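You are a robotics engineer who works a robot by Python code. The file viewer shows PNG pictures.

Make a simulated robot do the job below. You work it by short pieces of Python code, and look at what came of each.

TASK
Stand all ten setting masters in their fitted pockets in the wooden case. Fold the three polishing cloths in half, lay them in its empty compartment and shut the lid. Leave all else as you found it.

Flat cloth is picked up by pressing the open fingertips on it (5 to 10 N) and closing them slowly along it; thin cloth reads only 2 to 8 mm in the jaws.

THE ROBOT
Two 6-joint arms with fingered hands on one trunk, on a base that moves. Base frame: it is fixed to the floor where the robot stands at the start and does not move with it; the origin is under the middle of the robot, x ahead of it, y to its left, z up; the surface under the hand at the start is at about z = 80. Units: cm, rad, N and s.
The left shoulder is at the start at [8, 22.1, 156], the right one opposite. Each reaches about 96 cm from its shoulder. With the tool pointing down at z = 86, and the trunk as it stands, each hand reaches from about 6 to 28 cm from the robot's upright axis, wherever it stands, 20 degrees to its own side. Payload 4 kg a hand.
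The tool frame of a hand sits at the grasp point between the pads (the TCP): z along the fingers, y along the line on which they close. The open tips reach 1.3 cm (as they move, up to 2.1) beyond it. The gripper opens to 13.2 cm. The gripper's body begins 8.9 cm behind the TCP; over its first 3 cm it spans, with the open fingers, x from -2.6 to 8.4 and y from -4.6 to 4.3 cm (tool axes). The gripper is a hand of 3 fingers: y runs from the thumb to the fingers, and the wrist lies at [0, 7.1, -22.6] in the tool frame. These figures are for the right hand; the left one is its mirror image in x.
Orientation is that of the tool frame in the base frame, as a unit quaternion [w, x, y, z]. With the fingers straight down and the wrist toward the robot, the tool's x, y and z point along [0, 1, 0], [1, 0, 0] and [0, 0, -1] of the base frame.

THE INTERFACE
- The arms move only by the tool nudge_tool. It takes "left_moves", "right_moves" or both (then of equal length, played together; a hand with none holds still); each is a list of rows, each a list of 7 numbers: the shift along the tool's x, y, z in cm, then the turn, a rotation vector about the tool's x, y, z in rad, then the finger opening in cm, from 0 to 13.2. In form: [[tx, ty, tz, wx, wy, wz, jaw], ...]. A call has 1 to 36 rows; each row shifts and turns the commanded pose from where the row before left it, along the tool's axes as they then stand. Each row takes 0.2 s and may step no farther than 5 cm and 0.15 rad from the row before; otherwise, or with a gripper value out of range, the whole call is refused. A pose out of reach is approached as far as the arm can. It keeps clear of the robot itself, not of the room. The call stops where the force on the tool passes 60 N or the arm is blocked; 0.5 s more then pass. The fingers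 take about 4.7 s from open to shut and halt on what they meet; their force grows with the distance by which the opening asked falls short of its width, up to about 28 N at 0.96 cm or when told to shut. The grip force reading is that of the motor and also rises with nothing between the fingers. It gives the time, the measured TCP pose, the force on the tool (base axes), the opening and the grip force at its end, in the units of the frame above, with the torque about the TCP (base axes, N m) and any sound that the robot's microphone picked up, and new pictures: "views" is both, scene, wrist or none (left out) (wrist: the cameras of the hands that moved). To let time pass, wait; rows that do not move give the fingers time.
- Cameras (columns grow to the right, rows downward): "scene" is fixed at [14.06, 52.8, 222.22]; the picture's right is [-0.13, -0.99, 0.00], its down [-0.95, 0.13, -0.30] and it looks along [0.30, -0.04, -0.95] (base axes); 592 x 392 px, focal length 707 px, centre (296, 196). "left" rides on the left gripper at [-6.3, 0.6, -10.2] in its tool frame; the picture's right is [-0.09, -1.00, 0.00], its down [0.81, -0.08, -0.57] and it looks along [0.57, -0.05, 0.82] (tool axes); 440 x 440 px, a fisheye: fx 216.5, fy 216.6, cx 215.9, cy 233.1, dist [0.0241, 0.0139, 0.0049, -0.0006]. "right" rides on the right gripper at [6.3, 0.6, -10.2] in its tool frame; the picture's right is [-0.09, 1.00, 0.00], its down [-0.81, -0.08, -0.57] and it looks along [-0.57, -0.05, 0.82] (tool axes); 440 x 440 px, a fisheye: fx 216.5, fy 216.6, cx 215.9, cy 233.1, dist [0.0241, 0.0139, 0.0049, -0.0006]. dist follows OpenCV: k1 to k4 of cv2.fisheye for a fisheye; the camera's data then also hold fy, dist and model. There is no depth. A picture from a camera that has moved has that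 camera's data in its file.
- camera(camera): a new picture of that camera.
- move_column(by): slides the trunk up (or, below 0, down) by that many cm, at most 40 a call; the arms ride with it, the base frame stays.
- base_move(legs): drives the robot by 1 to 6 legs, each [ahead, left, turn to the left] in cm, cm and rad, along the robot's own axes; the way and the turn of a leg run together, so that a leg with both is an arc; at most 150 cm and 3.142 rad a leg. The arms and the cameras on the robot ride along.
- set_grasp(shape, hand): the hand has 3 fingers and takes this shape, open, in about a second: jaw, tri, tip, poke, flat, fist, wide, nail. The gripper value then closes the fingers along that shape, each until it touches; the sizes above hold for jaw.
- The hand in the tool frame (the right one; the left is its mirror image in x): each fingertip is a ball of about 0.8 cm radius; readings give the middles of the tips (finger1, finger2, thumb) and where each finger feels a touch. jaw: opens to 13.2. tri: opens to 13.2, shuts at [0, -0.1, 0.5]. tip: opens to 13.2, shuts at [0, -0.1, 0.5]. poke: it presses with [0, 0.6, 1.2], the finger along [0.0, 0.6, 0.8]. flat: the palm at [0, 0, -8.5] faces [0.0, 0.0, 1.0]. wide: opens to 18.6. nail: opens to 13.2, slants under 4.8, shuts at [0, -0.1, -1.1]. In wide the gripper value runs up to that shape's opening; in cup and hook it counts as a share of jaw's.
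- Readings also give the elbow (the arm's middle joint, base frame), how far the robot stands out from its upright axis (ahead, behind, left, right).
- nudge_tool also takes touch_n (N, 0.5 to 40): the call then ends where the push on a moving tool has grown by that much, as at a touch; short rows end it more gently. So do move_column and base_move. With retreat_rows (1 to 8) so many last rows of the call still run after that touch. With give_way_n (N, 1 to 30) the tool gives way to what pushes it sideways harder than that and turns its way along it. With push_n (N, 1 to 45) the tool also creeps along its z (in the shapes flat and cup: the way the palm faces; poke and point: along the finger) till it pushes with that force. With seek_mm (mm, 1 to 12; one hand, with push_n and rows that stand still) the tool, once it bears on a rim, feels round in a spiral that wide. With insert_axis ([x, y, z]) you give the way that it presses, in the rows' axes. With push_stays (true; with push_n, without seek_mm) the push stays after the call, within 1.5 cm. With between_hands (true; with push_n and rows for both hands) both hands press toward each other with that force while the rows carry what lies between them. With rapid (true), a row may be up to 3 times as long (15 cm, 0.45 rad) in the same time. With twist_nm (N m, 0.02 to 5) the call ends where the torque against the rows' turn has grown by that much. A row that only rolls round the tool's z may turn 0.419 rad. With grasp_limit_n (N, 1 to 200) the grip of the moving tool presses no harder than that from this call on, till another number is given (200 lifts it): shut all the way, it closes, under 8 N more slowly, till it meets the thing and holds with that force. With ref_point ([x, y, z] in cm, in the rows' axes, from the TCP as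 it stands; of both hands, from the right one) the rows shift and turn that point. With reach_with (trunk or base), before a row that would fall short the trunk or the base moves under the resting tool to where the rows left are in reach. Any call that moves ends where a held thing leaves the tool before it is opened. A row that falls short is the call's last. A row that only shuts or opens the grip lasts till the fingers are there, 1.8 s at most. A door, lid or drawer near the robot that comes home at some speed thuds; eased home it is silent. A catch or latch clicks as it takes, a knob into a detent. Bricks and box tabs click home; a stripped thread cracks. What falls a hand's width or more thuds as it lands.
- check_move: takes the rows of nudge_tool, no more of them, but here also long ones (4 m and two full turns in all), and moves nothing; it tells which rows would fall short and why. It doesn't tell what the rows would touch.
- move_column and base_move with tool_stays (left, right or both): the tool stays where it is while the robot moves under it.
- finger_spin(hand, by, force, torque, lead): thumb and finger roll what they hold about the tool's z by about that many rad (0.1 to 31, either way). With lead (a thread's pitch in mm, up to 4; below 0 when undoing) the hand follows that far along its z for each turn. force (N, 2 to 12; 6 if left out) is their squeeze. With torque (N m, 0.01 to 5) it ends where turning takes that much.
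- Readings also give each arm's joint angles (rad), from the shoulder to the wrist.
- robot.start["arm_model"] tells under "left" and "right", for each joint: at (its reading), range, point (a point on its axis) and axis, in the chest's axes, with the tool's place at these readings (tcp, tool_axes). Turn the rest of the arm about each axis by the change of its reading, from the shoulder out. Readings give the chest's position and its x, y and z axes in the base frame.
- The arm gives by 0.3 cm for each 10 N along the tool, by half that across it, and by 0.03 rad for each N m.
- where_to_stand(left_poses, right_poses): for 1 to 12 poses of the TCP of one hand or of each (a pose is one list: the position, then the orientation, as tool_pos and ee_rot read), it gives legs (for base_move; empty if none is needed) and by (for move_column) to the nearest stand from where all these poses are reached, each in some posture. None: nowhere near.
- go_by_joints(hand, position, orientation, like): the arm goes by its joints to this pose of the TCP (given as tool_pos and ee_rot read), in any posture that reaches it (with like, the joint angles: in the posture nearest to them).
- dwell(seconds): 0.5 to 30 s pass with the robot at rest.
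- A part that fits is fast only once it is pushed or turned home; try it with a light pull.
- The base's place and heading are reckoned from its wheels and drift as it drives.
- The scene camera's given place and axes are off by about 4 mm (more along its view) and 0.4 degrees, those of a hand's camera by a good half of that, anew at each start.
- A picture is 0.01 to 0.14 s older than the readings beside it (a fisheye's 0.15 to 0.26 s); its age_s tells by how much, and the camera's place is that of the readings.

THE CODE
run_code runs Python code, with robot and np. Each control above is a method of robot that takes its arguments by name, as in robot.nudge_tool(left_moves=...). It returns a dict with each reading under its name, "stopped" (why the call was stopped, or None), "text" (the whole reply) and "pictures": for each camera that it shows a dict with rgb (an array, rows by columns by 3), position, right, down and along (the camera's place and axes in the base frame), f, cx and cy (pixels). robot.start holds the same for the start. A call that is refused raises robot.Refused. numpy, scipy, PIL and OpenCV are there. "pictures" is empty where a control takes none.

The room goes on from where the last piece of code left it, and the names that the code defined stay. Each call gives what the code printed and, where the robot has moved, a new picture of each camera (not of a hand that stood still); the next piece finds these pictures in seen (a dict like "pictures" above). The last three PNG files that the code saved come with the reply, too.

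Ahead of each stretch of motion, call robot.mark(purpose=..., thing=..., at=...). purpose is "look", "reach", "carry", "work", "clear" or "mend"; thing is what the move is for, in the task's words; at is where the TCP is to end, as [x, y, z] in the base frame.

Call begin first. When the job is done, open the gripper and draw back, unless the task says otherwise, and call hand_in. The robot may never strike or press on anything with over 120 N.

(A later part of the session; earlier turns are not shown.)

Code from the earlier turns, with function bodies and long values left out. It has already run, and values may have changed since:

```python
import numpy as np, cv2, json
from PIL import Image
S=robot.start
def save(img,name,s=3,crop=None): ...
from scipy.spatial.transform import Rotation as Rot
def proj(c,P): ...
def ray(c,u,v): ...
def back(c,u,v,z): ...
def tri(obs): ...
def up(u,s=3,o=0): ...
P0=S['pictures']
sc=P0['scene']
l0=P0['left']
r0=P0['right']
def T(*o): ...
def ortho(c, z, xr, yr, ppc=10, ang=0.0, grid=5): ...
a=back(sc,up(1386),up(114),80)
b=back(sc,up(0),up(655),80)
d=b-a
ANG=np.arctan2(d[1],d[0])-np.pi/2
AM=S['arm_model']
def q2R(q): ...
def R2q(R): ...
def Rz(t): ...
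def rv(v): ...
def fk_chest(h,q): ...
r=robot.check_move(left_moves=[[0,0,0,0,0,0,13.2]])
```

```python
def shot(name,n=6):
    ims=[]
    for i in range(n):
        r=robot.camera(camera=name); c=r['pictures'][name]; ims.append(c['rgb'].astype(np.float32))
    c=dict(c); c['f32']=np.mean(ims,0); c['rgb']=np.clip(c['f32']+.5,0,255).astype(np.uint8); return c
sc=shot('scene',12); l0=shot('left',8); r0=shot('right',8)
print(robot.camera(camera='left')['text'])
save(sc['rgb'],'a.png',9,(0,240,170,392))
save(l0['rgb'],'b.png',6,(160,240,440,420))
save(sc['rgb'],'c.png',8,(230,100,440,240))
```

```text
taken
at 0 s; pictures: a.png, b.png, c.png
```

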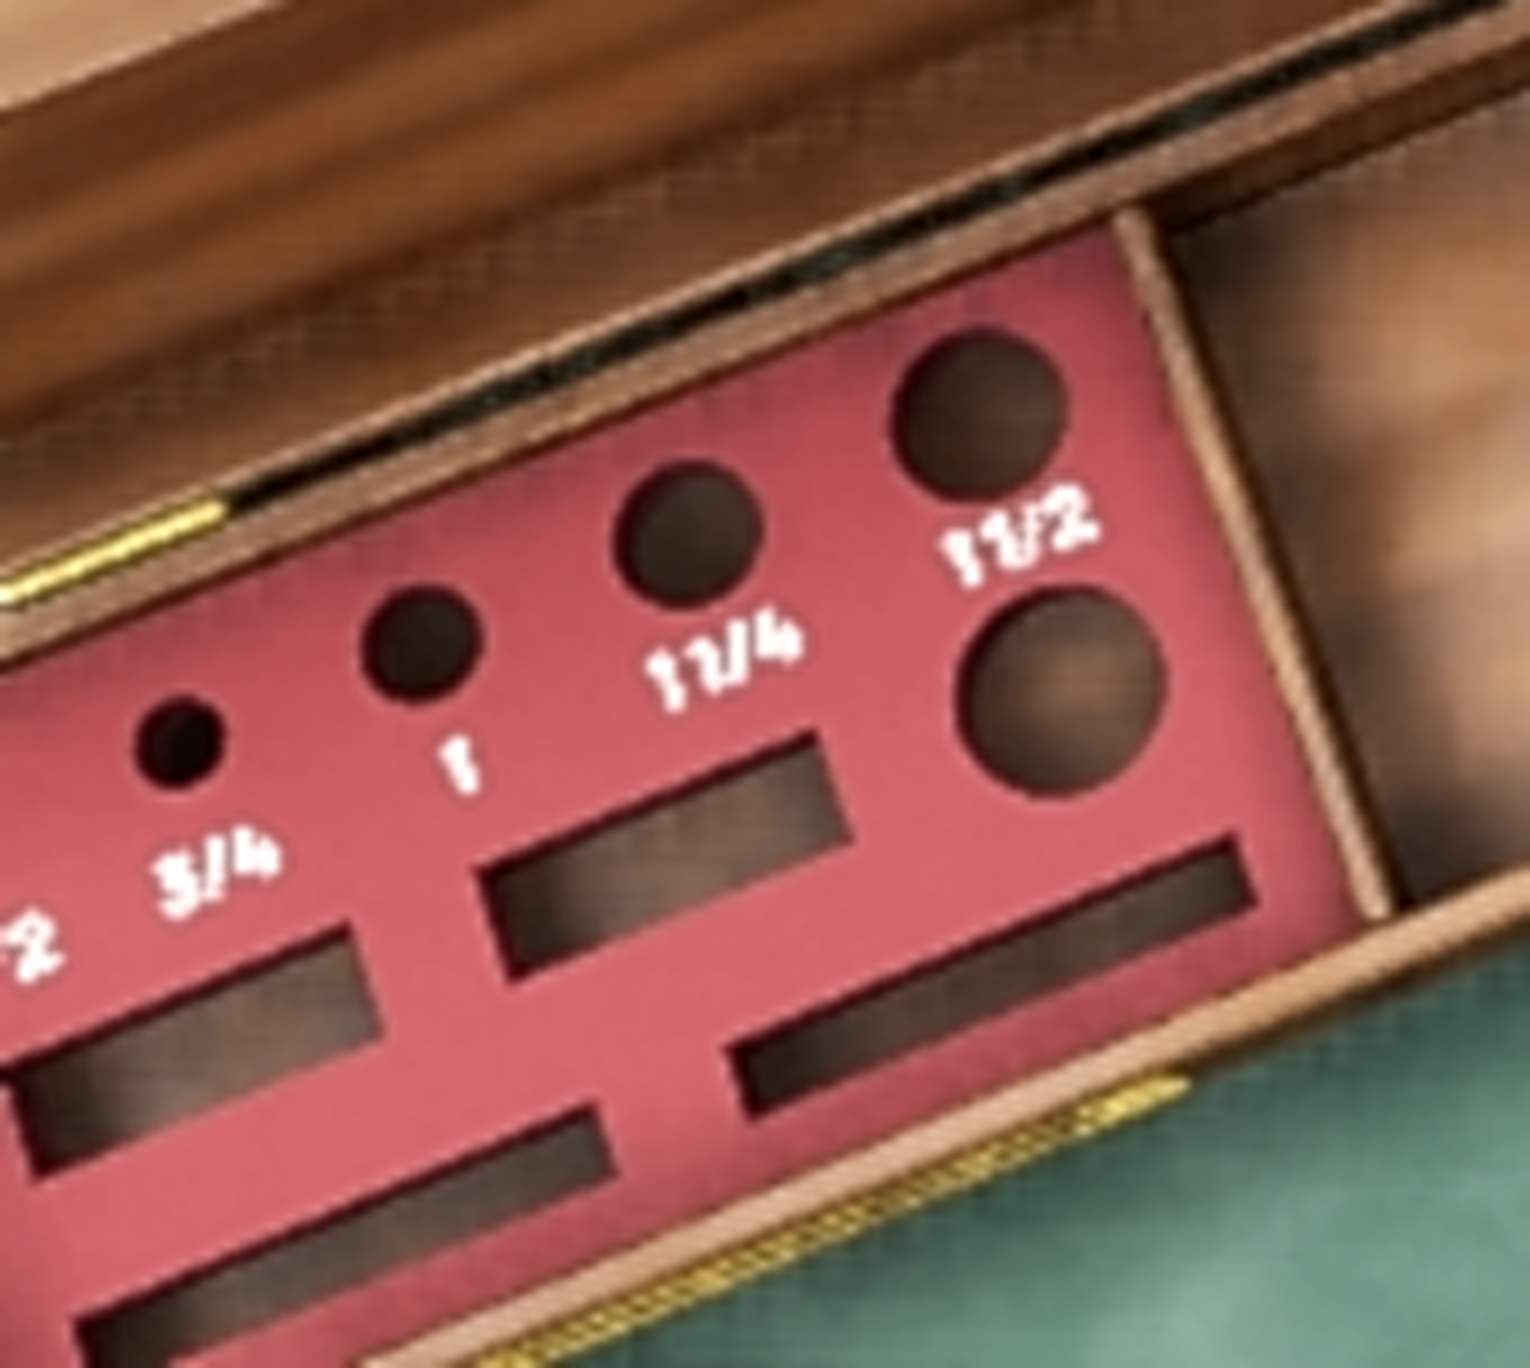

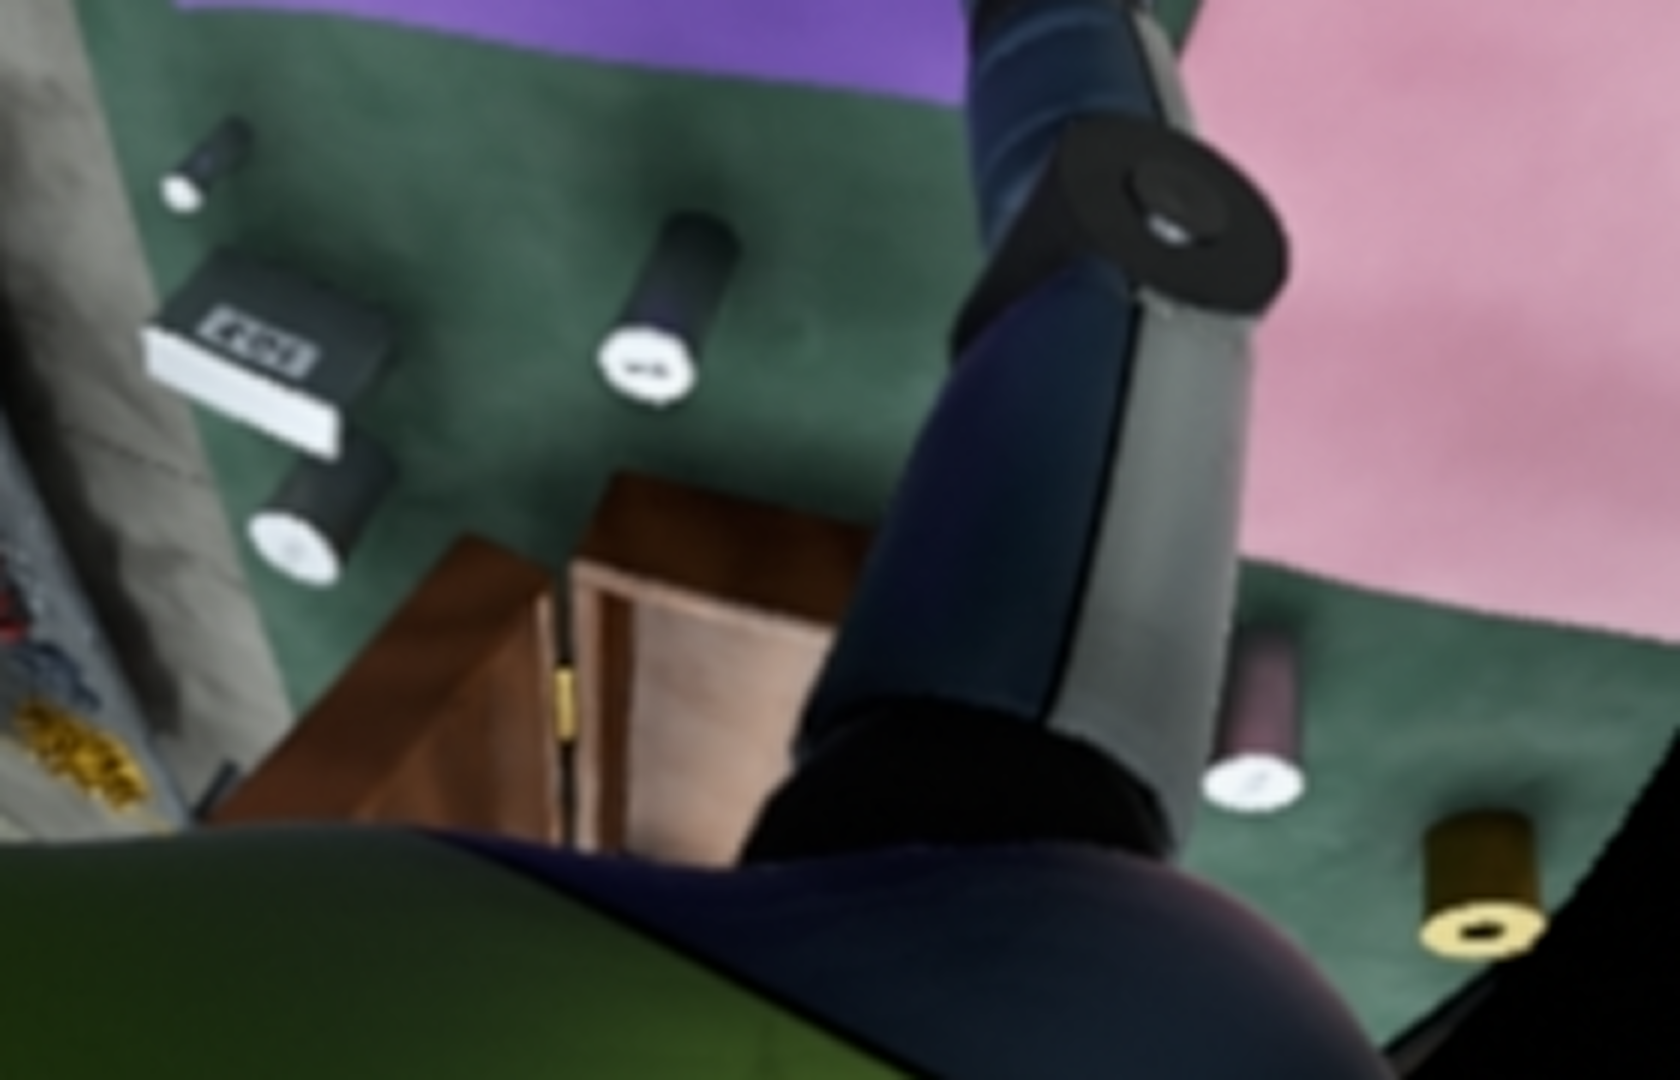

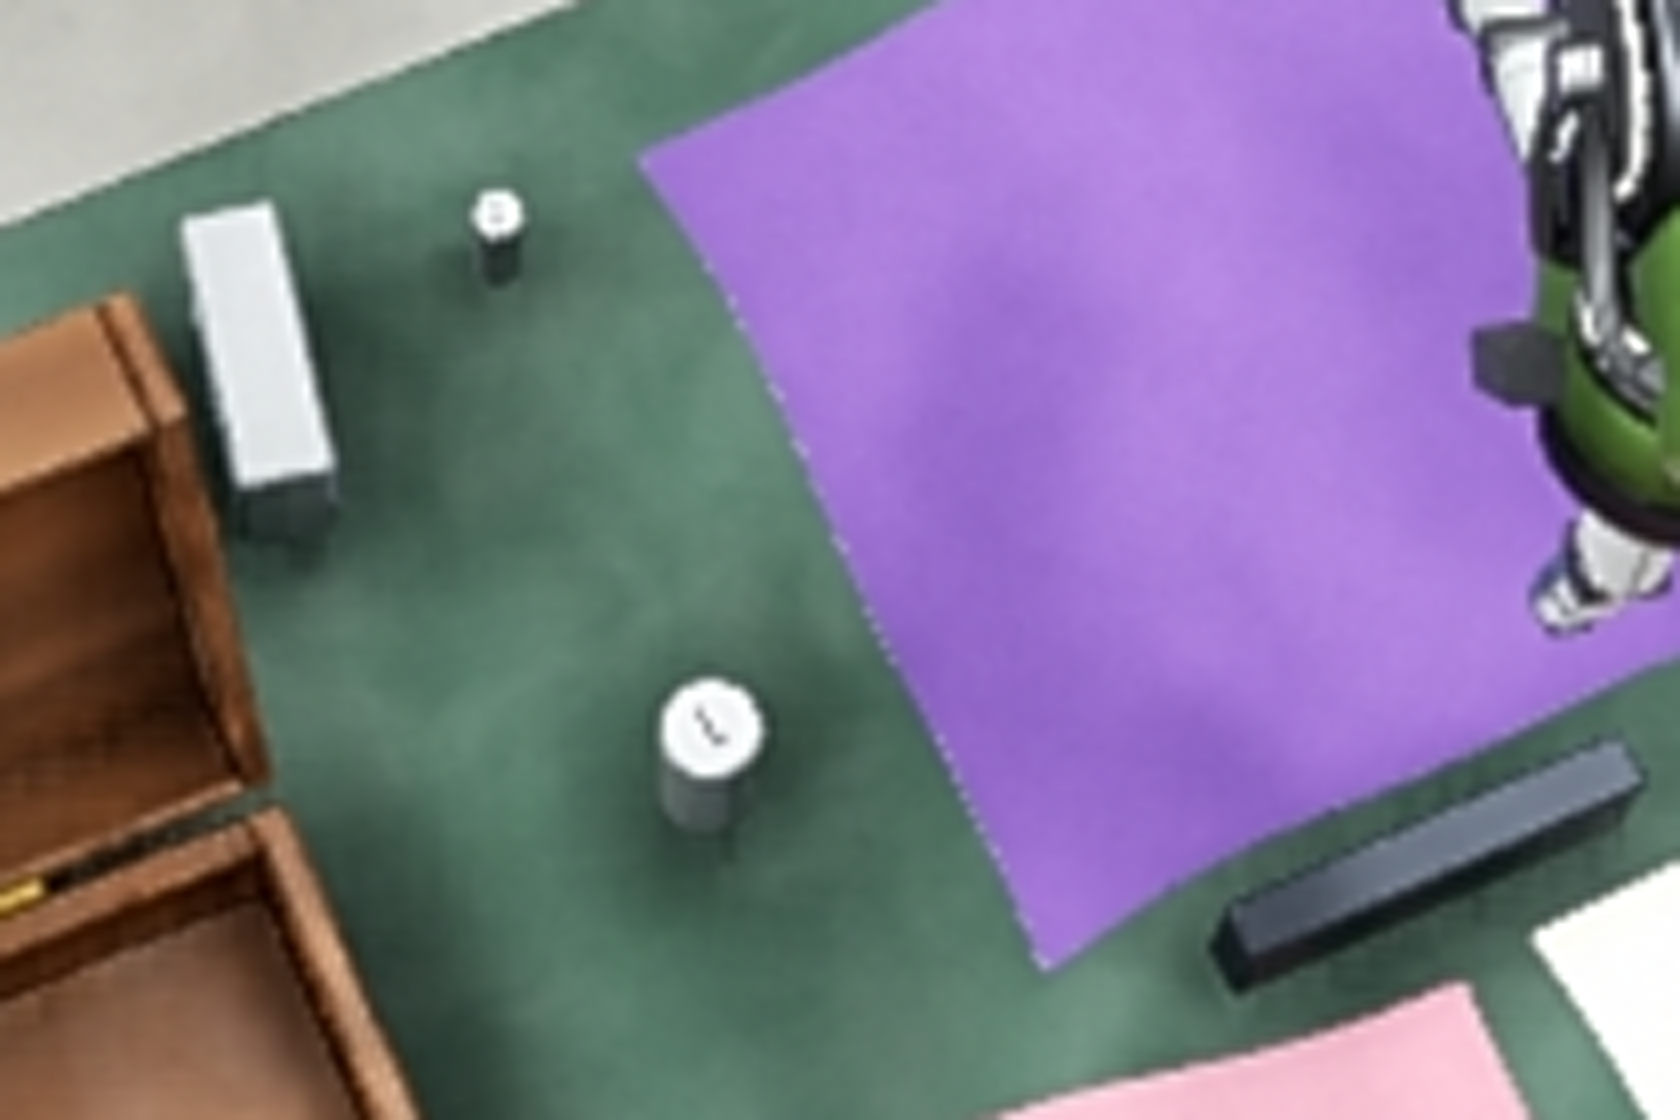

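```python
from scipy.optimize import least_squares
RT=Rz(ANG)
def toT(p): return np.asarray(p,float)@RT
def toB(p): return np.asarray(p,float)@RT.T
def L(u,v): return (l0,up(u,6,160),up(v,6,240))
def SC(u,v): return (sc,up(u,8,230),up(v,8,100))
def pr(n,*o):
    P,res=tri(o); print(n,toT(P).round(2),res)
pr('1/2',L(181,192),SC(497,213)); pr('1',L(647,365),SC(712,727))
pr('caseBR top',L(572,559),SC(281,806)); pr('lid corner',L(556,590),SC(272,778))
for n,(u,v),z in [('1.5 top',(294,548),85.1),('1.25 top',(1253,782),85.1),('brass top',(1483,930),84.2),('1 top',(647,365),85.1),('case BR bottom',(622,470),80),('lid back corner',(467,535),83.5)]:
    print(n,toT(back(*L(u,v),z)).round(2))
def RR(u,v): return (r0,up(u),up(v))
def LL(u,v): return (l0,up(u),up(v))
pr('bar2 near-left top',RR(775,316),LL(840,103)); pr('bar2 near-right top',RR(795,351),LL(828,66))
pr('bar2 far-left top',RR(1035,226),LL(577,194)); pr('bar2 far-right top',RR(1045,262),LL(567,170))
pr('bar1 right-far top',SC(1617,739),LL(1036,468),RR(488,48));pr('bar1 right-near top',SC(1643,783),LL(1077,472),RR(450,65))
print('bar1 left',toT(back(*SC(1228,908),82.5)),toT(back(*SC(1248,957),82.5)))
def S9(u,v): return (sc,up(u,9,0),up(v,9,240))
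for n,(u,v) in {'1.5':(980,414),'1.25':(689,535),'1':(422,644),'.75':(180,741),'ring':(1061,692),'b1a':(816,731),'b1b':(855,841),'b1c':(513,984),'b1d':(473,872),'b2a':(350,922),'b2b':(386,1036),'b2c':(35,1182),'p1a':(1232,833),'p1b':(1260,904),'p1c':(751,1121),'p1d':(723,1047),'p2a':(594,1103),'p2b':(622,1176),'p2d':(73,1325)}.items():
    print(n,toT(back(*S9(u,v),82.5)).round(2))
```

```text
1/2 [82.02 24.95 83.16] [0.19 0.19]
1 [66.08 25.64 84.89] [0.26 0.26]
caseBR top [68.7  36.5  84.23] [0.2 0.2]
lid corner [68.9  36.56 85.58] [0.37 0.37]
1.5 top [79.3  40.12 85.1 ]
1.25 top [45.35 39.07 85.1 ]
brass top [32.64 48.68 84.2 ]
1 top [65.74 25.34 85.1 ]
case BR bottom [68.27 36.56 80.  ]
lid back corner [72.74 37.98 83.5 ]
bar2 near-left top [62.55 -9.23 83.87] [0.01 0.01]
bar2 near-right top [ 62.81 -10.71  83.89] [0.05 0.05]
bar2 far-left top [73.26 -8.19 84.33] [0.07 0.07]
bar2 far-right top [74.02 -9.69 83.46] [0.01 0.01]
bar1 right-far top [56.96  3.99 83.51] [0.37 0.11 0.25]
bar1 right-near top [55.55  3.96 83.8 ] [0.4  0.13 0.28]
bar1 left [57.35286579 15.02223584 82.5       ] [55.97057149 15.10706273 82.5       ]
1.5 [65.22 71.71 82.5 ]
1.25 [65.18 78.45 82.5 ]
1 [65.19 84.56 82.5 ]
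.75 [65.23 90.03 82.5 ]
ring [58.71 72.04 82.5 ]
b1a [60.   77.22 82.5 ]
b1b [57.41 77.18 82.5 ]
b1c [57.4  84.92 82.5 ]
b1d [60.02 85.   82.5 ]
b2a [60.04 87.76 82.5 ]
b2b [57.42 87.75 82.5 ]
b2c [57.42 95.54 82.5 ]
p1a [54.36 69.61 82.5 ]
p1b [52.69 69.55 82.5 ]
p1c [52.64 81.09 82.5 ]
p1d [54.35 81.16 82.5 ]
p2a [54.32 84.07 82.5 ]
p2b [52.63 83.98 82.5 ]
p2d [54.25 95.63 82.5 ]
at 0 s; pictures: none, as the robot has not moved
```

```python
def Ry_(t): return rv([0,-t,0])
R0tool=np.array([[0,0.766,0.643],[1,0,0],[0,0.643,-0.766]])
LIM=np.array(AM['left']['range'])
U=np.array([3.9,-37.48]); F=np.array([-3.69,-34.21]); LU=np.linalg.norm(U); LF=np.linalg.norm(F)
aU=np.arctan2(U[0],-U[1]); aF=np.arctan2(F[0],-F[1])
def wrap(x): return (x+np.pi)%(2*np.pi)-np.pi
def ik(h,p,R,base):
    # base=(x,y,heading,chest z) in same frame as p,R ; returns list of (q,elbow,wrist,ext)
    sg=1 if h=='left' else -1
    Rb=Rz(base[2]); c=np.array([base[0],base[1],base[3]])+Rb@[0.55,0,0]
    pc=Rb.T@(np.asarray(p)-c); Rc=Rb.T@R
    W=pc+Rc@[0,7.07,-22.56]; sh=np.array([7.52,22.09*sg,0]); d=W-sh
    yaw=np.arctan2(d[1],d[0]); r=np.hypot(d[0],d[1]); D=np.hypot(r,d[2])
    if D>LU+LF: return []
    e=np.arccos((D*D-LU*LU-LF*LF)/(2*LU*LF)); phi=np.arctan2(r,-d[2])
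    tU=phi-np.arctan2(LF*np.sin(e),LU+LF*np.cos(e)); q2=tU-aU; q4=e+aU-aF
    Rf=Rz(yaw)@Ry_(q2+q4); M=Rf.T@Rc@R0tool.T
    out=[]
    for s in(1,-1):
        q6=s*np.arccos(np.clip(M[2,2],-1,1)); sn=-np.sin(q6)
        a=np.arctan2(M[1,2]/sn,M[0,2]/sn); b=np.arctan2(M[2,1]/sn,-M[2,0]/sn)
        q=np.array([sg*yaw,q2,0,q4,sg*a,q6,sg*b])
        el=sh+Rz(yaw)@[LU*np.sin(tU),0,-LU*np.cos(tU)]
        out.append((q,c+Rb@el,c+Rb@W,D))
    return out
def margin(q):
    i=[0,1,3,4,5,6]; return np.min(np.minimum(q[i]-LIM[i,0],LIM[i,1]-q[i]))
for h in('left','right'):
    for s in ik(h,S[h+'_tool_pos'],q2R(S[h+'_ee_rot']),(-0.07,0.32,-0.003,156.02)): print(h,s[0].round(3),s[1].round(1))
def Rdown(psi):
    y=np.array([np.cos(psi),np.sin(psi),0]); z=np.array([0,0,-1.]); return np.stack([np.cross(y,z),y,z],1)
def yawmap(h,p,base):
    s=''
    for d in range(0,360,10):
        so=[x for x in ik(h,p,Rdown(np.radians(d)),base) if margin(x[0])>0.04 and x[3]<71.3]
        ch='.' if not so else ''.join(sorted(set(('A' if x[0][6]>0 else 'B') if x[0][5]<0 else 'f' for x in so)))[0]
        s+=ch+(' ' if d%90==80 else '')
    return s
ITEMS={'3/4':(61.8,-14,84),'bar2':(68.3,-9.5,83),'bar1':(56.3,9.5,83),'1':(66,25.5,84),'1/2':(81.5,25,84),'blk':(80.3,32,84),'1.5':(79.3,40,84),'1.25':(45.3,39.3,84),'ring':(32.8,49,83.5)}
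POCK={'P1.5':(65.2,71.7,85),'P1.25':(65.2,78.4,85),'P1':(65.2,84.6,85),'P.75':(65.2,90,85),'P.5':(65.2,94.9,85),'Pring':(58.7,72,85),'Pb1':(58.7,81.1,85),'Pb2':(58.7,91.6,85),'Pp1':(53.5,75.3,84),'Pp2':(53.5,89.8,84)}
def show(base,names=None):
    print('base',base)
    for n,p in {**ITEMS,**POCK}.items():
        if names and n not in names: continue
        print('%6s'%n,yawmap('left',p,base),'|',yawmap('right',p,base))
show((0,0.3,-ANG,140),['3/4','bar2','bar1','1'])
show((0,33,np.radians(-45),135))
show((0,48,0,135))
```

```text
left [-2.000e-03  2.630e-01  0.000e+00  1.445e+00 -3.141e+00  1.906e+00
 -3.136e+00] [ 21.6  22.3 120.8]
left [-2.000e-03  2.630e-01  0.000e+00  1.445e+00  1.000e-03 -1.906e+00
  5.000e-03] [ 21.6  22.3 120.8]
right [-0.405  0.787  0.     0.561 -2.863  1.992 -2.71 ] [ 34.9 -10.3 132.3]
right [-0.405  0.787  0.     0.561  0.279 -1.992  0.432] [ 34.9 -10.3 132.3]
base (0, 0.3, np.float64(-0.26929954162557546), 140)
   3/4 ..AAAAAAA AAAAA..BB BBBBBBBBB B........  | ......... BBBBBBBBB B.AAAAAAA AAA...... 
  bar2 .......AA AAAAAA.BB BBBBBBB.. .........  | ......... .......BB B.AAAA... ......... 
  bar1 ......AAA AAAAAAA.. BBBBBBBBB B........  | ......... .....BBBB BBB.AAAAA AA....... 
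     1 .......AA AAAAAAAAA ..BBBBBBB BBBB.....  | ......... ......... ......... ......... 
base (0, 33, np.float64(-0.7853981633974483), 135)
   3/4 ........A AAA..BBBB ......... .........  | ......... ......... ......... ......... 
  bar2 ......... .AAA.BBB. ......... .........  | ......... ......... ......... ......... 
  bar1 ....AAAAA AAAA..BBB BBBBBB... .........  | ......... ..BBBBBBB .AAAAAAA. ......... 
     1 .......AA AAAAAA..B BBBBBBBB. .........  | ......... ......... ......... ......... 
   1/2 ......AAA AAAAAAA.. BBBBBBBBB B........  | ......... ......... ......... ......... 
   blk ....AAAAA AAAAAAAA. BBBBBBBBB BBBB.....  | ......... ......... ......... ......... 
   1.5 ......AAA AAAAAAAA. .BBBBBBBB BBB......  | ......... ......... ......... ......... 
  1.25 ......... AAAAAAAA. BBBBBBBB. .........  | ......... BBBBBBBBB BB..AAAAA AAAAAA... 
  ring ......... ....A...A AAA.BBBBB BBB......  | ......... ..BBBBBBB BBBB.AAAA AAAAAAA.. 
  P1.5 ......... ...AAAAAA AAA..BBBB BBBBB....  | ......... ......... ......... ......... 
 P1.25 ......... ..AAAAAAA AAAA.BBBB BBBBBB...  | ......... ......... ......... ......... 
    P1 ......... .AAAAAAAA AAAA..BBB BBBBBBBBB  | ......... ......... ......... ......... 
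  P.75 ......... ....AAAAA AAAA..BBB BBBBBB...  | ......... ......... ......... ......... 
   P.5 ......... ........A AAAAA.BBB BBB......  | ......... ......... ......... ......... 
 Pring ......... ....AAAAA AAA..BBBB BBBBB....  | ......... ......... ......... ......... 
   Pb1 ......... ....AAAAA AAAA..BBB BBBBBB...  | ......... ......... ......... ......... 
   Pb2 ......... ..AAAAAAA AAAAA..BB BBBBBBBBB  | ......... ......... ......... ......... 
   Pp1 ......... ....AAAAA AAAA..BBB BBBBBB...  | ......... ......... ......... ......... 
   Pp2 ......... ......... ...AA..BB BBBBBBBB.  | ......... ......... ......... ......... 
base (0, 48, 0, 135)
   3/4 ......... ......... ......... .........  | .......BB BBBBB..AA AAAA..... ......... 
  bar2 ......... ......... ......... .........  | ......... ..BBBB.AA AA....... ......... 
  bar1 ......... ......... ......... .........  | ......BBB BBBBBBB.A AAAAAAAAA ......... 
     1 ......... ......... ......... .........  | .......BB BBBBBBBBB .AAAAAAAA AAA...... 
   1/2 ......... ......... ......... .........  | ......... ......... ......... ......... 
   blk ......... ......... ......... .........  | ......... ......... ......... ......... 
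   1.5 ......... ......... ......... .........  | ......... ......... ......... ......... 
  1.25 .....AAAA AAAAA.BBB BBBBBB... .........  | ......... ..BBBBBBB BB.AAAAAA AAA...... 
  ring ......AAA AAAAA.BBB BBBBB.... .........  | ......... .....BBBB BBBB..AAA AAAAA.... 
  P1.5 .......AA AAAAAAAAA ..BBBBBBB BBB......  | ......... ......... ......... ......... 
 P1.25 ........A AAAAAAAAA ..BBBBBBB BBBB.....  | ......... ......... ......... ......... 
    P1 ........A AAAAAAAAA A..BBBBBB BBBBB....  | ......... ......... ......... ......... 
  P.75 .......AA AAAAAAAAA AA.BBBBBB BBBBBBB..  | ......... ......... ......... ......... 
   P.5 ......... AAAAAAAAA AA..BBBBB BBBBBB...  | ......... ......... ......... ......... 
 Pring ......... AAAAAAAAA ..BBBBBBB BB.......  | ......... .......BB BBBB.AAAA AA....... 
   Pb1 ......... .AAAAAAAA A..BBBBBB BBB......  | ......... ......... ......... ......... 
   Pb2 ......... .AAAAAAAA AA..BBBBB BBBB.....  | ......... ......... ......... ......... 
   Pp1 ......... .AAAAAAAA ..BBBBBBB BB.......  | ......... .......BB BBBB..AAA AAAA..... 
   Pp2 ......... ..AAAAAAA AA..BBBBB BBBB.....  | ......... ......... ......... .........
at 0 s; pictures: none, as the robot has not moved
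```

```python
from scipy.ndimage import map_coordinates, gaussian_filter1d
def camT(c,name,st=0):
    c=dict(c)
    for k in('position','right','down','along'): c[k]=toT(np.array(c[k],float))
    c['name']=name; c['st']=st
    if 'f32' not in c: c['f32']=c['rgb'].astype(np.float32)
    return c
CAMS={'sc':camT(sc,'scene'),'l0':camT(l0,'left'),'r0':camT(r0,'right')}
MOUNT={'scene':np.zeros(6),'left':np.zeros(6),'right':np.zeros(6)}
def corr(c,m=None):
    m=MOUNT[c['name']] if m is None else m
    A=np.stack([c['right'],c['down'],c['along']],1); u,_,vt=np.linalg.svd(A); A=u@vt
    d=dict(c); d['position']=c['position']+A@m[:3]; A=A@rv(m[3:]); d['right'],d['down'],d['along']=A.T
    return d
def sheet(items,name='a.png',half=12,s=12,cols=5):
    tiles=[]
    for lab,c,u,v in items:
        u0,v0=int(round(u))-half,int(round(v))-half
        M=np.array([[s,0,-u0*s],[0,s,-v0*s]],np.float32)
        t=cv2.warpAffine(c['rgb'],M,(2*half*s,2*half*s),flags=cv2.INTER_CUBIC)
        x,y=int(round((u-u0)*s)),int(round((v-v0)*s))
        cv2.drawMarker(t,(x,y),(255,0,0),cv2.MARKER_CROSS,14,1); cv2.putText(t,lab,(3,14),0,0.5,(255,255,0),1)
        cv2.rectangle(t,(0,0),(t.shape[1]-1,t.shape[0]-1),(0,0,0),1); tiles.append(t)
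    while len(tiles)%cols: tiles.append(np.zeros_like(tiles[0]))
    Image.fromarray(np.vstack([np.hstack(tiles[i:i+cols]) for i in range(0,len(tiles),cols)])).save(name)
def chan(c,w):
    return c['f32']@np.array(w,np.float32)
def edges(c,img,P,N,rng,pol):
    # P,N: 3D points and in-plane normals. returns offsets along N (cm) and strength; pol=+1: value rises along N
    t=np.linspace(-rng,rng,61); Q=P[:,None,:]+t[None,:,None]*N[:,None,:]
    uv=proj(c,Q.reshape(-1,3)).reshape(len(P),len(t),2)
    val=map_coordinates(img,[uv[...,1],uv[...,0]],order=3,mode='nearest')
    ppx=np.linalg.norm(uv[:,-1]-uv[:,0],axis=1)/60
    off=np.zeros(len(P)); st=np.zeros(len(P))
    for i in range(len(P)):
        g=gaussian_filter1d(val[i],max(0.5/ppx[i],0.5),order=1,mode='nearest')/ppx[i]; g=g*pol if pol else np.abs(g)
        k=np.argmax(g[1:-1])+1; den=g[k-1]-2*g[k]+g[k+1]; dk=0.5*(g[k-1]-g[k+1])/den if den<0 else 0
        off[i]=t[k]+np.clip(dk,-1,1)*(t[1]-t[0]); st[i]=g[k] if 1<k<59 else 0
    ok=(uv[...,0].min(1)>1)&(uv[...,0].max(1)<img.shape[1]-2)&(uv[...,1].min(1)>1)&(uv[...,1].max(1)<img.shape[0]-2)
    return off,st*ok
GRAY=(.33,.34,.33)
def fit_circle(c,C,r,w=GRAY,pol=-1,rng=0.6,arc=(0,360),fixr=False,minst=4):
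    img=chan(c,w); C=np.array(C,float)
    for it in range(3):
        th=np.radians(np.linspace(arc[0],arc[1],48,endpoint=False)); N=np.stack([np.cos(th),np.sin(th),0*th],1)
        off,st=edges(c,img,C+r*N,N,rng if it==0 else max(rng*.6,0.25),pol); k=st>minst
        if k.sum()<8: return None
        E=(C+(r+off)[:,None]*N)[k]
        f=lambda x:np.hypot(E[:,0]-x[0],E[:,1]-x[1])-(r if fixr else x[2])
        s=least_squares(f,[C[0],C[1],r],loss='cauchy',f_scale=0.03); C[:2]=s.x[:2]; r=r if fixr else s.x[2]
    return dict(C=C,r=r,mad=float(np.median(np.abs(s.fun))),n=int(k.sum()),uv=proj(c,C)[0],E=E)
def fit_line(c,A,B,w=GRAY,pol=0,rng=0.6,n=24,minst=3):
    # normal = z x direction (left of A->B)
    img=chan(c,w); A=np.array(A,float); B=np.array(B,float)
    for it in range(2):
        d=(B-A)/np.linalg.norm(B-A); N=np.cross([0,0,1],d); t=np.linspace(0,1,n)
        off,st=edges(c,img,A+t[:,None]*(B-A),np.tile(N,(n,1)),rng if it==0 else max(rng*.6,.25),pol); k=st>minst
        if k.sum()<4: return None
        s=least_squares(lambda x:x[0]+(x[1]-x[0])*t[k]-off[k],[np.median(off[k])]*2,loss='cauchy',f_scale=0.03)
        A=A+N*s.x[0]; B=B+N*s.x[1]
    return A,B,float(np.median(np.abs(s.fun)))
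def isect(l1,l2):
    d1=l1[1]-l1[0]; d2=l2[1]-l2[0]; t=np.linalg.solve(np.array([d1[:2],-d2[:2]]).T,(l2[0]-l1[0])[:2]); return l1[0]+t[0]*d1
def fit_corner(c,P,d1,d2,w,ln=3.0,rng=0.7,s0=0.6):
    P=np.array(P,float); d1=np.array([*d1,0.]); d2=np.array([*d2,0.])
    for it in range(2):
        a=fit_line(c,P+s0*d1,P+ln*d1,w,0,rng); b=fit_line(c,P+s0*d2,P+ln*d2,w,0,rng)
        if a is None or b is None: return None
        P=isect(a,b); d1=(a[1]-a[0])/np.linalg.norm(a[1]-a[0]); d2=(b[1]-b[0])/np.linalg.norm(b[1]-b[0])
    return P
OBS={}
RB=(.5,0,.5)
cl={'tabFR':((-1,0),(0,1),{'sc':(1386,114),'l0':(390,108),'r0':(1232,412)}),
'puFR':((-1,0),(0,1),{'sc':(1232,227),'l0':(474,322),'r0':(1153,127)}),
'puFL':((-1,0),(0,-1),{'sc':(930,358),'l0':(568,722)}),
'puNR':((1,0),(0,1),{'l0':(980,213),'r0':(632,260)}),
'whFL':((-1,0),(0,-1),{'sc':(1266,651),'l0':(1107,546),'r0':(402,44)}),
'whFR':((-1,0),(0,1),{'sc':(1579,511),'r0':(637,545)}),
'whNL':((1,0),(0,-1),{'r0':(26,352)}),
'whNR':((1,0),(0,1),{'sc':(1760,832)}),
'puNL':((1,0),(0,-1),{'sc':(1082,663)}),
'piFL':((-1,0),(0,-1),{'sc':(902,792)}),
'piNL':((1,0),(0,-1),{'sc':(1033,1153)}),
'piFR':((-1,0),(0,1),{'sc':(1240,669),'l0':(1112,595)})}
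CDIR={n:v[:2] for n,v in cl.items()}
it=[]
for n,(d1,d2,o) in cl.items():
    for k,(u,v) in o.items():
        c=CAMS[k]; P=fit_corner(c,back(c,up(u),up(v),80),d1,d2,RB,ln=2.6,rng=0.6)
        if P is None: print('fail',n,k); continue
        uv=proj(c,P)[0]; OBS[(n,k)]=uv; it.append((n+' '+k,c,*uv))
for n,r,o in [('c34',.95,{'sc':(1516,398),'r0':(814,474)}),('c12',.635,{'sc':(876,381),'l0':(571,815)}),('c1',1.27,{'sc':(957,573),'l0':(804,902)}),('c114',1.59,{'sc':(888,932),'l0':(1107,1110)}),('c112',1.9,{'l0':(627,993)}),('ring',2.25,{'l0':(1221,1185)})]:
    for k,(u,v) in o.items():
        c=CAMS[k]; f=fit_circle(c,back(c,up(u),up(v),85.1),r); print(n,k,f['C'].round(2),round(f['r'],3),round(f['mad'],3)); OBS[(n,k)]=f['uv']; it.append((n+' '+k,c,*f['uv']))
sheet(it,half=10,s=11,cols=7)
```

```text
c34 sc [ 62.72 -15.26  85.1 ] 0.975 0.017
c34 r0 [ 62.01 -15.19  85.1 ] 0.932 0.017
c12 sc [81.43 25.16 85.1 ] 0.642 0.014
c12 l0 [79.97 23.08 85.1 ] 0.617 0.038
c1 sc [66.26 25.71 85.1 ] 1.28 0.016
c1 l0 [65.78 25.36 85.1 ] 1.281 0.02
c114 sc [45.76 39.47 85.1 ] 1.585 0.013
c114 l0 [45.32 39.24 85.1 ] 1.616 0.043
c112 l0 [79.33 40.22 85.1 ] 1.959 0.043
ring l0 [33.64 46.92 85.1 ] 2.222 0.022
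at 0 s; pictures: a.png
```

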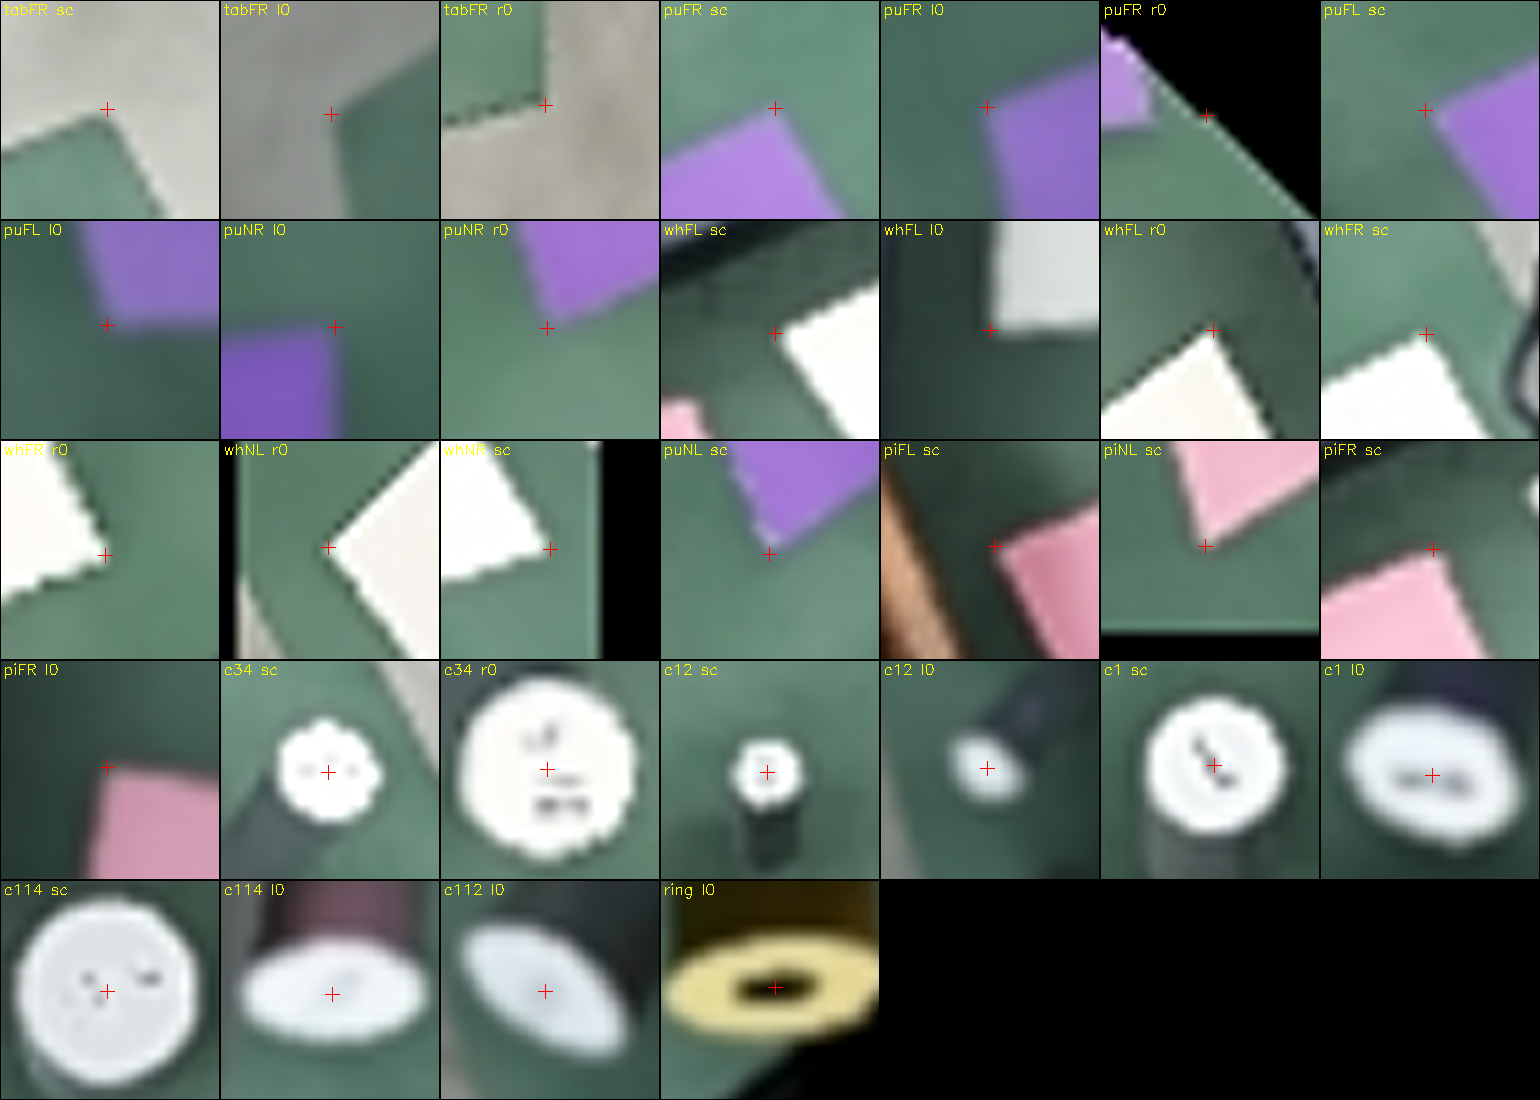

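```python
del OBS[('puFR','r0')]
PTS={}; ZPRI={}
STN={0:np.zeros(3)}   # true = Rz(yaw)*(told-pivot)+pivot+shift
PIV={0:np.zeros(3)}
ZT=80.
for n in CDIR: ZPRI[n]=('t',0.0 if n.startswith('tab') else 0.15,0.1)
for n in('c34','c12','c1','c114','c112'): ZPRI[n]=('t',5.0,1.5)
ZPRI['ring']=('t',4,1.5)
def st_apply(p,s,st): return (np.asarray(p)-PIV[st])@Rz(s[2]).T+PIV[st]+[s[0],s[1],0]
def st_inv(p,st):
    s=STN[st]; return (np.asarray(p)-PIV[st]-[s[0],s[1],0])@Rz(s[2])+PIV[st]
def full(c,m=None,s=None,e=None):
    m=MOUNT[c['name']] if m is None else m
    if e is not None: m=m+e
    d=corr(c,m)
    if c['name']!='scene':
        s=STN[c['st']] if s is None else s
        d['position']=st_apply(d['position'],s,c['st'])
        for k in('right','down','along'): d[k]=Rz(s[2])@d[k]
    return d
SIG={'scene':np.array([.4,.4,.7,.007,.007,.007]),'left':np.array([.24,.24,.24,.004,.004,.004]),'right':np.array([.24,.24,.24,.004,.004,.004])}
ESIG=np.array([.05,.05,.05,.001,.001,.001]); PERR={}
EXTRA=[]
def BA(verbose=True,sig=0.3):
    global ZT
    names=sorted({n for n,k in OBS}); cams=sorted({k for n,k in OBS}); hc=[k for k in cams if CAMS[k]['name']!='scene']; sts=[s for s in STN if s!=0]
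    for n in names:
        if n not in PTS:
            k=[k for m,k in OBS if m==n][0]; PTS[n]=back(full(CAMS[k]),*OBS[(n,k)],ZT+ZPRI[n][1] if ZPRI[n][0]=='t' else 82.5)
    byc={k:[i for i,n in enumerate(names) if (n,k) in OBS] for k in cams}; uvs={k:np.array([OBS[(names[i],k)] for i in byc[k]]) for k in cams}
    x0=np.concatenate([MOUNT['scene'],MOUNT['left'],MOUNT['right'],[ZT]]+[STN[s] for s in sts]+[PERR.get(k,np.zeros(6)) for k in hc]+[PTS[n] for n in names])
    def unpack(x):
        m={'scene':x[:6],'left':x[6:12],'right':x[12:18]}; zt=x[18]; i=19; s={0:np.zeros(3)}
        for t in sts: s[t]=x[i:i+3]; i+=3
        e={}
        for k in hc: e[k]=x[i:i+6]; i+=6
        return m,zt,s,e,x[i:].reshape(-1,3)
    def res(x,parts=False):
        m,zt,s,e,P=unpack(x); r=[]; d={}
        for k in cams:
            c=CAMS[k]; f=full(c,m[c['name']],s[c['st']],e.get(k)); d[k]=(proj(f,P[byc[k]])-uvs[k]); r.append(d[k].ravel()/sig)
        if parts: return d
        r=np.concatenate(r); r=np.sign(r)*np.sqrt(2*4*(np.sqrt(1+r*r/4)-1))
        pri=[m[k]/SIG[k] for k in m]+[e[k]/ESIG for k in hc]+[[(zt-80)/1.]]+[s[t]/[2,2,.03] for t in sts]
        Pd=dict(zip(names,P))
        pri.append([(Pd[n][2]-(zt if ZPRI[n][0]=='t' else Pd[ZPRI[n][0]][2])-ZPRI[n][1])/ZPRI[n][2] for n in names])
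        for f in EXTRA: pri.append(np.atleast_1d(f(Pd,zt,s)))
        return np.concatenate([r]+[np.asarray(p,float) for p in pri])
    so=least_squares(res,x0,x_scale='jac',max_nfev=30)
    m,ZT,s,e,P=unpack(so.x); MOUNT.update(m); STN.update(s); PERR.update(e); PTS.update(dict(zip(names,P)))
    sd=np.sqrt(np.diag(np.linalg.pinv(so.jac.T@so.jac))); ms,zs,ss,es,Ps=unpack(sd)
    d=res(so.x,True)
    print('ZT',round(ZT,2),'+-',round(zs,2),{k:v.round(4) for k,v in s.items()})
    for k in m: print(k,m[k][:3].round(2),m[k][3:].round(4),'+-',ms[k][:3].round(2))
    print('rms',{k:round(float(np.sqrt((d[k]**2).mean())),2) for k in cams})
    bad=[(names[byc[k][j]],k,d[k][j].round(1)) for k in cams for j in range(len(byc[k])) if np.abs(d[k][j]).max()>1.0]
    if bad: print('bad',bad)
    if verbose:
        for n,p,q in zip(names,P,Ps):
            if verbose is True or n in verbose: print('%8s'%n,p.round(2),q.round(2))
def C_(k): return full(CAMS[k],e=PERR.get(k))
BA()
```

```text
ZT 79.73 +- 0.26 {0: array([0., 0., 0.])}
scene [ 0.2   0.07 -0.06] [-0.0031  0.0006  0.0026] +- [0.35 0.35 0.67]
left [0.08 0.11 0.06] [ 0.0002  0.0001 -0.0014] +- [0.18 0.18 0.17]
right [ 0.12  0.06 -0.02] [ 0.0007 -0.0013  0.0008] +- [0.18 0.18 0.18]
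rms {'l0': 0.07, 'r0': 0.1, 'sc': 0.1}
      c1 [65.74 25.63 84.91] [0.21 0.23 0.25]
    c112 [79.53 40.89 84.73] [1.41 2.66 1.52]
    c114 [45.22 39.46 84.95] [0.22 0.28 0.26]
     c12 [81.43 24.83 83.45] [0.25 0.24 0.26]
     c34 [ 62.18 -15.49  84.48] [0.22 0.31 0.68]
    piFL [54.47 34.67 79.88] [0.22 0.25 0.27]
    piFR [53.08  9.63 79.89] [0.2  0.2  0.26]
    piNL [29.09 36.27 79.88] [0.29 0.3  0.27]
    puFL [82.97 20.19 79.86] [0.26 0.23 0.26]
    puFR [83.74 -4.86 79.88] [0.26 0.21 0.27]
    puNL [57.52 19.62 79.88] [0.21 0.25 0.27]
    puNR [58.38 -5.47 79.89] [0.19 0.19 0.27]
    ring [32.17 49.6  83.73] [1.66 3.11 1.52]
   tabFR [ 87.77 -19.74  79.73] [0.28 0.24 0.27]
    whFL [53.51  7.5  79.84] [0.19 0.19 0.26]
    whFR [ 53.96 -17.6   79.92] [0.2  0.22 0.27]
    whNL [28.04  7.27 79.88] [0.34 0.23 0.27]
    whNR [ 28.48 -17.83  79.88] [0.22 0.28 0.27]
at 0 s; pictures: none, as the robot has not moved
```

```python
from scipy.interpolate import CubicSpline, PchipInterpolator
from scipy.spatial.transform import Slerp, RotationSpline
ST=dict(S); CUR=0
def upd(r):
    for k,v in r.items():
        if k not in('pictures','text'): ST[k]=v
    return r
def pose(h):   # true table frame
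    return st_apply(toT(ST[h+'_tool_pos']),STN[CUR],CUR), Rz(STN[CUR][2])@RT.T@q2R(ST[h+'_ee_rot'])
def basepose():
    x,y,t=ST['robot x, y, heading']; p=st_apply(toT([x,y,0]),STN[CUR],CUR); return (p[0],p[1],t-ANG+STN[CUR][2],ST['chest position'][2])
def told(p): return [round(float(x),1) for x in toB(st_inv(p,CUR))]
def mark(purpose,thing,p): robot.mark(purpose=purpose,thing=thing,at=told(p))
def fkT(h,q,base):
    sg=1 if h=='left' else -1
    Rb=Rz(base[2]); c=np.array([base[0],base[1],base[3]])+Rb@[0.55,0,0]; sh=np.array([7.52,22.09*sg,0])
    R1=Rz(sg*q[0])@Ry_(q[1]); R2=R1@Ry_(q[3]); W=sh+R1@[U[0],0,U[1]]+R2@[F[0],0,F[1]]
    R=R2@Rz(sg*q[4])@Ry_(q[5])@Rz(sg*q[6])@R0tool
    u,_,vt=np.linalg.svd(R); R=u@vt
    return c+Rb@(W-R@[0,7.07,-22.56]),Rb@R
def ik1(h,p,R,base=None):
    s=[x for x in ik(h,p,R,base or basepose()) if x[0][5]<0]; return s[0] if s else None
def ease(n,a=0.3):
    t=(np.arange(n)+.5)/n; v=np.minimum(1,np.minimum(t,1-t)/a)*0.85+0.15; s=np.cumsum(v); return s/s[-1]
def resample(ps,Rs,n=None,vmax=4.6,wmax=0.14,a=0.3):
    ps=np.array(ps); Rr=Rot.from_matrix(np.array(Rs))
    dl=np.maximum(np.linalg.norm(np.diff(ps,axis=0),axis=1)/vmax,(Rr[:-1].inv()*Rr[1:]).magnitude()/wmax)+1e-9
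    s=np.r_[0,np.cumsum(dl)]
    if n is None:
        n=max(1,int(np.ceil(s[-1])))
        while np.diff(np.r_[0,ease(n,a)]).max()*s[-1]>1: n+=1
    t=np.clip(ease(n,a)*s[-1],0,s[-1]); sl=Slerp(s,Rr)
    return [(np.array([np.interp(x,s,ps[:,i]) for i in range(3)]),sl(x).as_matrix()) for x in t]
def jpath(h,p1,R1,base=None):
    base=base or basepose(); p0,R0=pose(h); q0=ik1(h,p0,R0,base)[0]; q1=ik1(h,p1,R1,base)[0]
    L_=[fkT(h,q0+(q1-q0)*t,base) for t in np.linspace(0,1,101)]
    return [x[0] for x in L_],[x[1] for x in L_]
def to_rows(h,poses,jaw,start=None):
    p,R=start or pose(h); rows=[]; jaws=np.broadcast_to(jaw,len(poses))
    for (q,Q),j in zip(poses,jaws):
        rows.append([float(x) for x in R.T@(q-p)]+[float(x) for x in Rot.from_matrix(R.T@Q).as_rotvec()]+[float(j)]); p,R=q,Q
    return rows
def audit(h,poses,base=None,every=3):
    for i,(p,R) in enumerate(poses):
        s=ik1(h,p,R,base)
        if s is None: print(i,p.round(1),'NO IK'); continue
        if i%every==0 or i==len(poses)-1 or margin(s[0])<0.03: print(i,'tcp',p.round(1),'q',np.delete(s[0],2).round(2),'m %.2f D %.1f'%(margin(s[0]),s[3]),'el',s[1].round(0),'wr',s[2].round(0))
rad=np.radians
print(basepose(),pose('right')[0])
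b=basepose(); shL=np.array([b[0],b[1],0])+Rz(b[2])@[8.07,22.09,0]
thL=b[2]+rad(15); pL=shL+[50*np.cos(thL),50*np.sin(thL),120]; RL=Rdown(thL+rad(-160))
pR=PTS['c34'].copy(); pR[2]=104; RR_=Rdown(rad(135))
PL=resample(*jpath('left',pL,RL),n=28); PR=resample(*jpath('right',pR,RR_),n=28)
audit('left',PL); audit('right',PR)
rl=to_rows('left',PL,13.2); rr=to_rows('right',PR,4.2)
print(np.abs(np.array(rl)).max(0).round(2),np.linalg.norm(np.array(rl)[:,3:6],axis=1).max(),np.linalg.norm(np.array(rr)[:,3:6],axis=1).max())
print(robot.check_move(left_moves=rl,right_moves=rr)['text'],told(pL),told(pR))
```

```text
(np.float64(0.017660988179410482), np.float64(0.3270903384334773), np.float64(-0.27229954162557546), 156.02) [ 56.29211968 -13.06787134  98.6       ]
0 tcp [64.5  5.1 98.9] q [-0.    0.26  1.45 -0.   -1.9  -0.02] m 0.10 D 58.7 el [ 27.  16. 121.] wr [ 60.   7. 122.]
3 tcp [ 65.4   4.3 100.5] q [ 0.01  0.27  1.48 -0.02 -1.89 -0.18] m 0.12 D 58.1 el [ 27.  16. 121.] wr [ 60.   7. 123.]
6 tcp [ 66.4   3.3 103.2] q [ 0.03  0.27  1.54 -0.04 -1.87 -0.47] m 0.14 D 56.9 el [ 27.  16. 121.] wr [ 60.   8. 126.]
9 tcp [ 66.7   2.8 106.7] q [ 0.06  0.28  1.61 -0.08 -1.83 -0.87] m 0.18 D 55.2 el [ 28.  16. 121.] wr [ 61.   9. 129.]
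12 tcp [ 66.1   3.6 109.9] q [ 0.09  0.29  1.69 -0.12 -1.8  -1.28] m 0.21 D 53.3 el [ 28.  17. 121.] wr [ 60.  11. 132.]
15 tcp [ 65.2   5.8 112.6] q [ 0.12  0.3   1.77 -0.15 -1.76 -1.69] m 0.25 D 51.4 el [ 29.  17. 121.] wr [ 60.  12. 135.]
18 tcp [ 64.3   9.5 115. ] q [ 0.15  0.31  1.85 -0.19 -1.73 -2.1 ] m 0.28 D 49.3 el [ 29.  18. 122.] wr [ 59.  14. 138.]
21 tcp [ 63.8  13.9 117.2] q [ 0.18  0.32  1.92 -0.22 -1.69 -2.48] m 0.31 D 47.4 el [ 29.  18. 122.] wr [ 58.  15. 140.]
24 tcp [ 63.7  17.2 119. ] q [ 0.2   0.33  1.97 -0.25 -1.67 -2.72] m 0.28 D 46.1 el [ 30.  18. 122.] wr [ 57.  16. 142.]
27 tcp [ 63.7  18.9 120. ] q [ 0.21  0.33  1.99 -0.26 -1.66 -2.85] m 0.15 D 45.5 el [ 30.  18. 122.] wr [ 57.  17. 143.]
0 tcp [ 56.6 -13.   98.6] q [-0.41  0.78  0.57  0.27 -1.99  0.41] m 0.02 D 71.0 el [ 31. -19. 132.] wr [ 63. -15. 121.]
3 tcp [ 58.2 -12.4  98.4] q [-0.41  0.77  0.6   0.22 -1.95  0.25] m 0.06 D 70.7 el [ 30. -19. 132.] wr [ 63. -15. 121.]
6 tcp [ 60.5 -11.2  98.5] q [-0.42  0.74  0.67  0.13 -1.88 -0.01] m 0.13 D 70.2 el [ 30. -19. 131.] wr [ 63. -14. 122.]
9 tcp [62.5 -9.8 99.2] q [-0.43  0.71  0.76  0.   -1.78 -0.37] m 0.23 D 69.4 el [ 29. -19. 130.] wr [ 62. -13. 123.]
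12 tcp [ 63.4  -8.9 100.1] q [-0.45  0.67  0.84 -0.13 -1.69 -0.74] m 0.32 D 68.5 el [ 28. -19. 129.] wr [ 61. -13. 123.]
15 tcp [ 63.2  -9.  100.9] q [-0.46  0.63  0.93 -0.25 -1.59 -1.1 ] m 0.42 D 67.5 el [ 27. -18. 128.] wr [ 60. -12. 124.]
18 tcp [ 62.7 -10.2 101.6] q [-0.47  0.6   1.02 -0.37 -1.5  -1.46] m 0.51 D 66.3 el [ 26. -18. 127.] wr [ 59. -11. 125.]
21 tcp [ 62.3 -12.4 102.5] q [-0.49  0.56  1.09 -0.48 -1.41 -1.78] m 0.59 D 65.2 el [ 25. -18. 126.] wr [ 58. -11. 126.]
24 tcp [ 62.2 -14.4 103.4] q [-0.49  0.54  1.15 -0.56 -1.36 -1.99] m 0.65 D 64.4 el [ 24. -18. 126.] wr [ 58. -11. 126.]
27 tcp [ 62.2 -15.5 104. ] q [-0.5   0.53  1.17 -0.59 -1.33 -2.1 ] m 0.68 D 63.9 el [ 24. -18. 126.] wr [ 57. -10. 127.]
[ 0.93  0.96  1.36  0.04  0.06  0.12 13.2 ] 0.1281734331092336 0.13512383629969982
every row is in reach
left fingertips at the last pose, as now bent (base frame): [[49.6, 31.9, 119.6], [50.9, 29.9, 119.6], [62.5, 39.4, 119.7]]
right fingertips at the last pose, as now bent (base frame): [[56.9, 4.1, 103.6], [58.0, 6.2, 103.6], [70.4, -2.2, 103.7]] [56.4, 35.2, 120.0] [64.1, 1.6, 104.0]
at 0 s; pictures: scene
```

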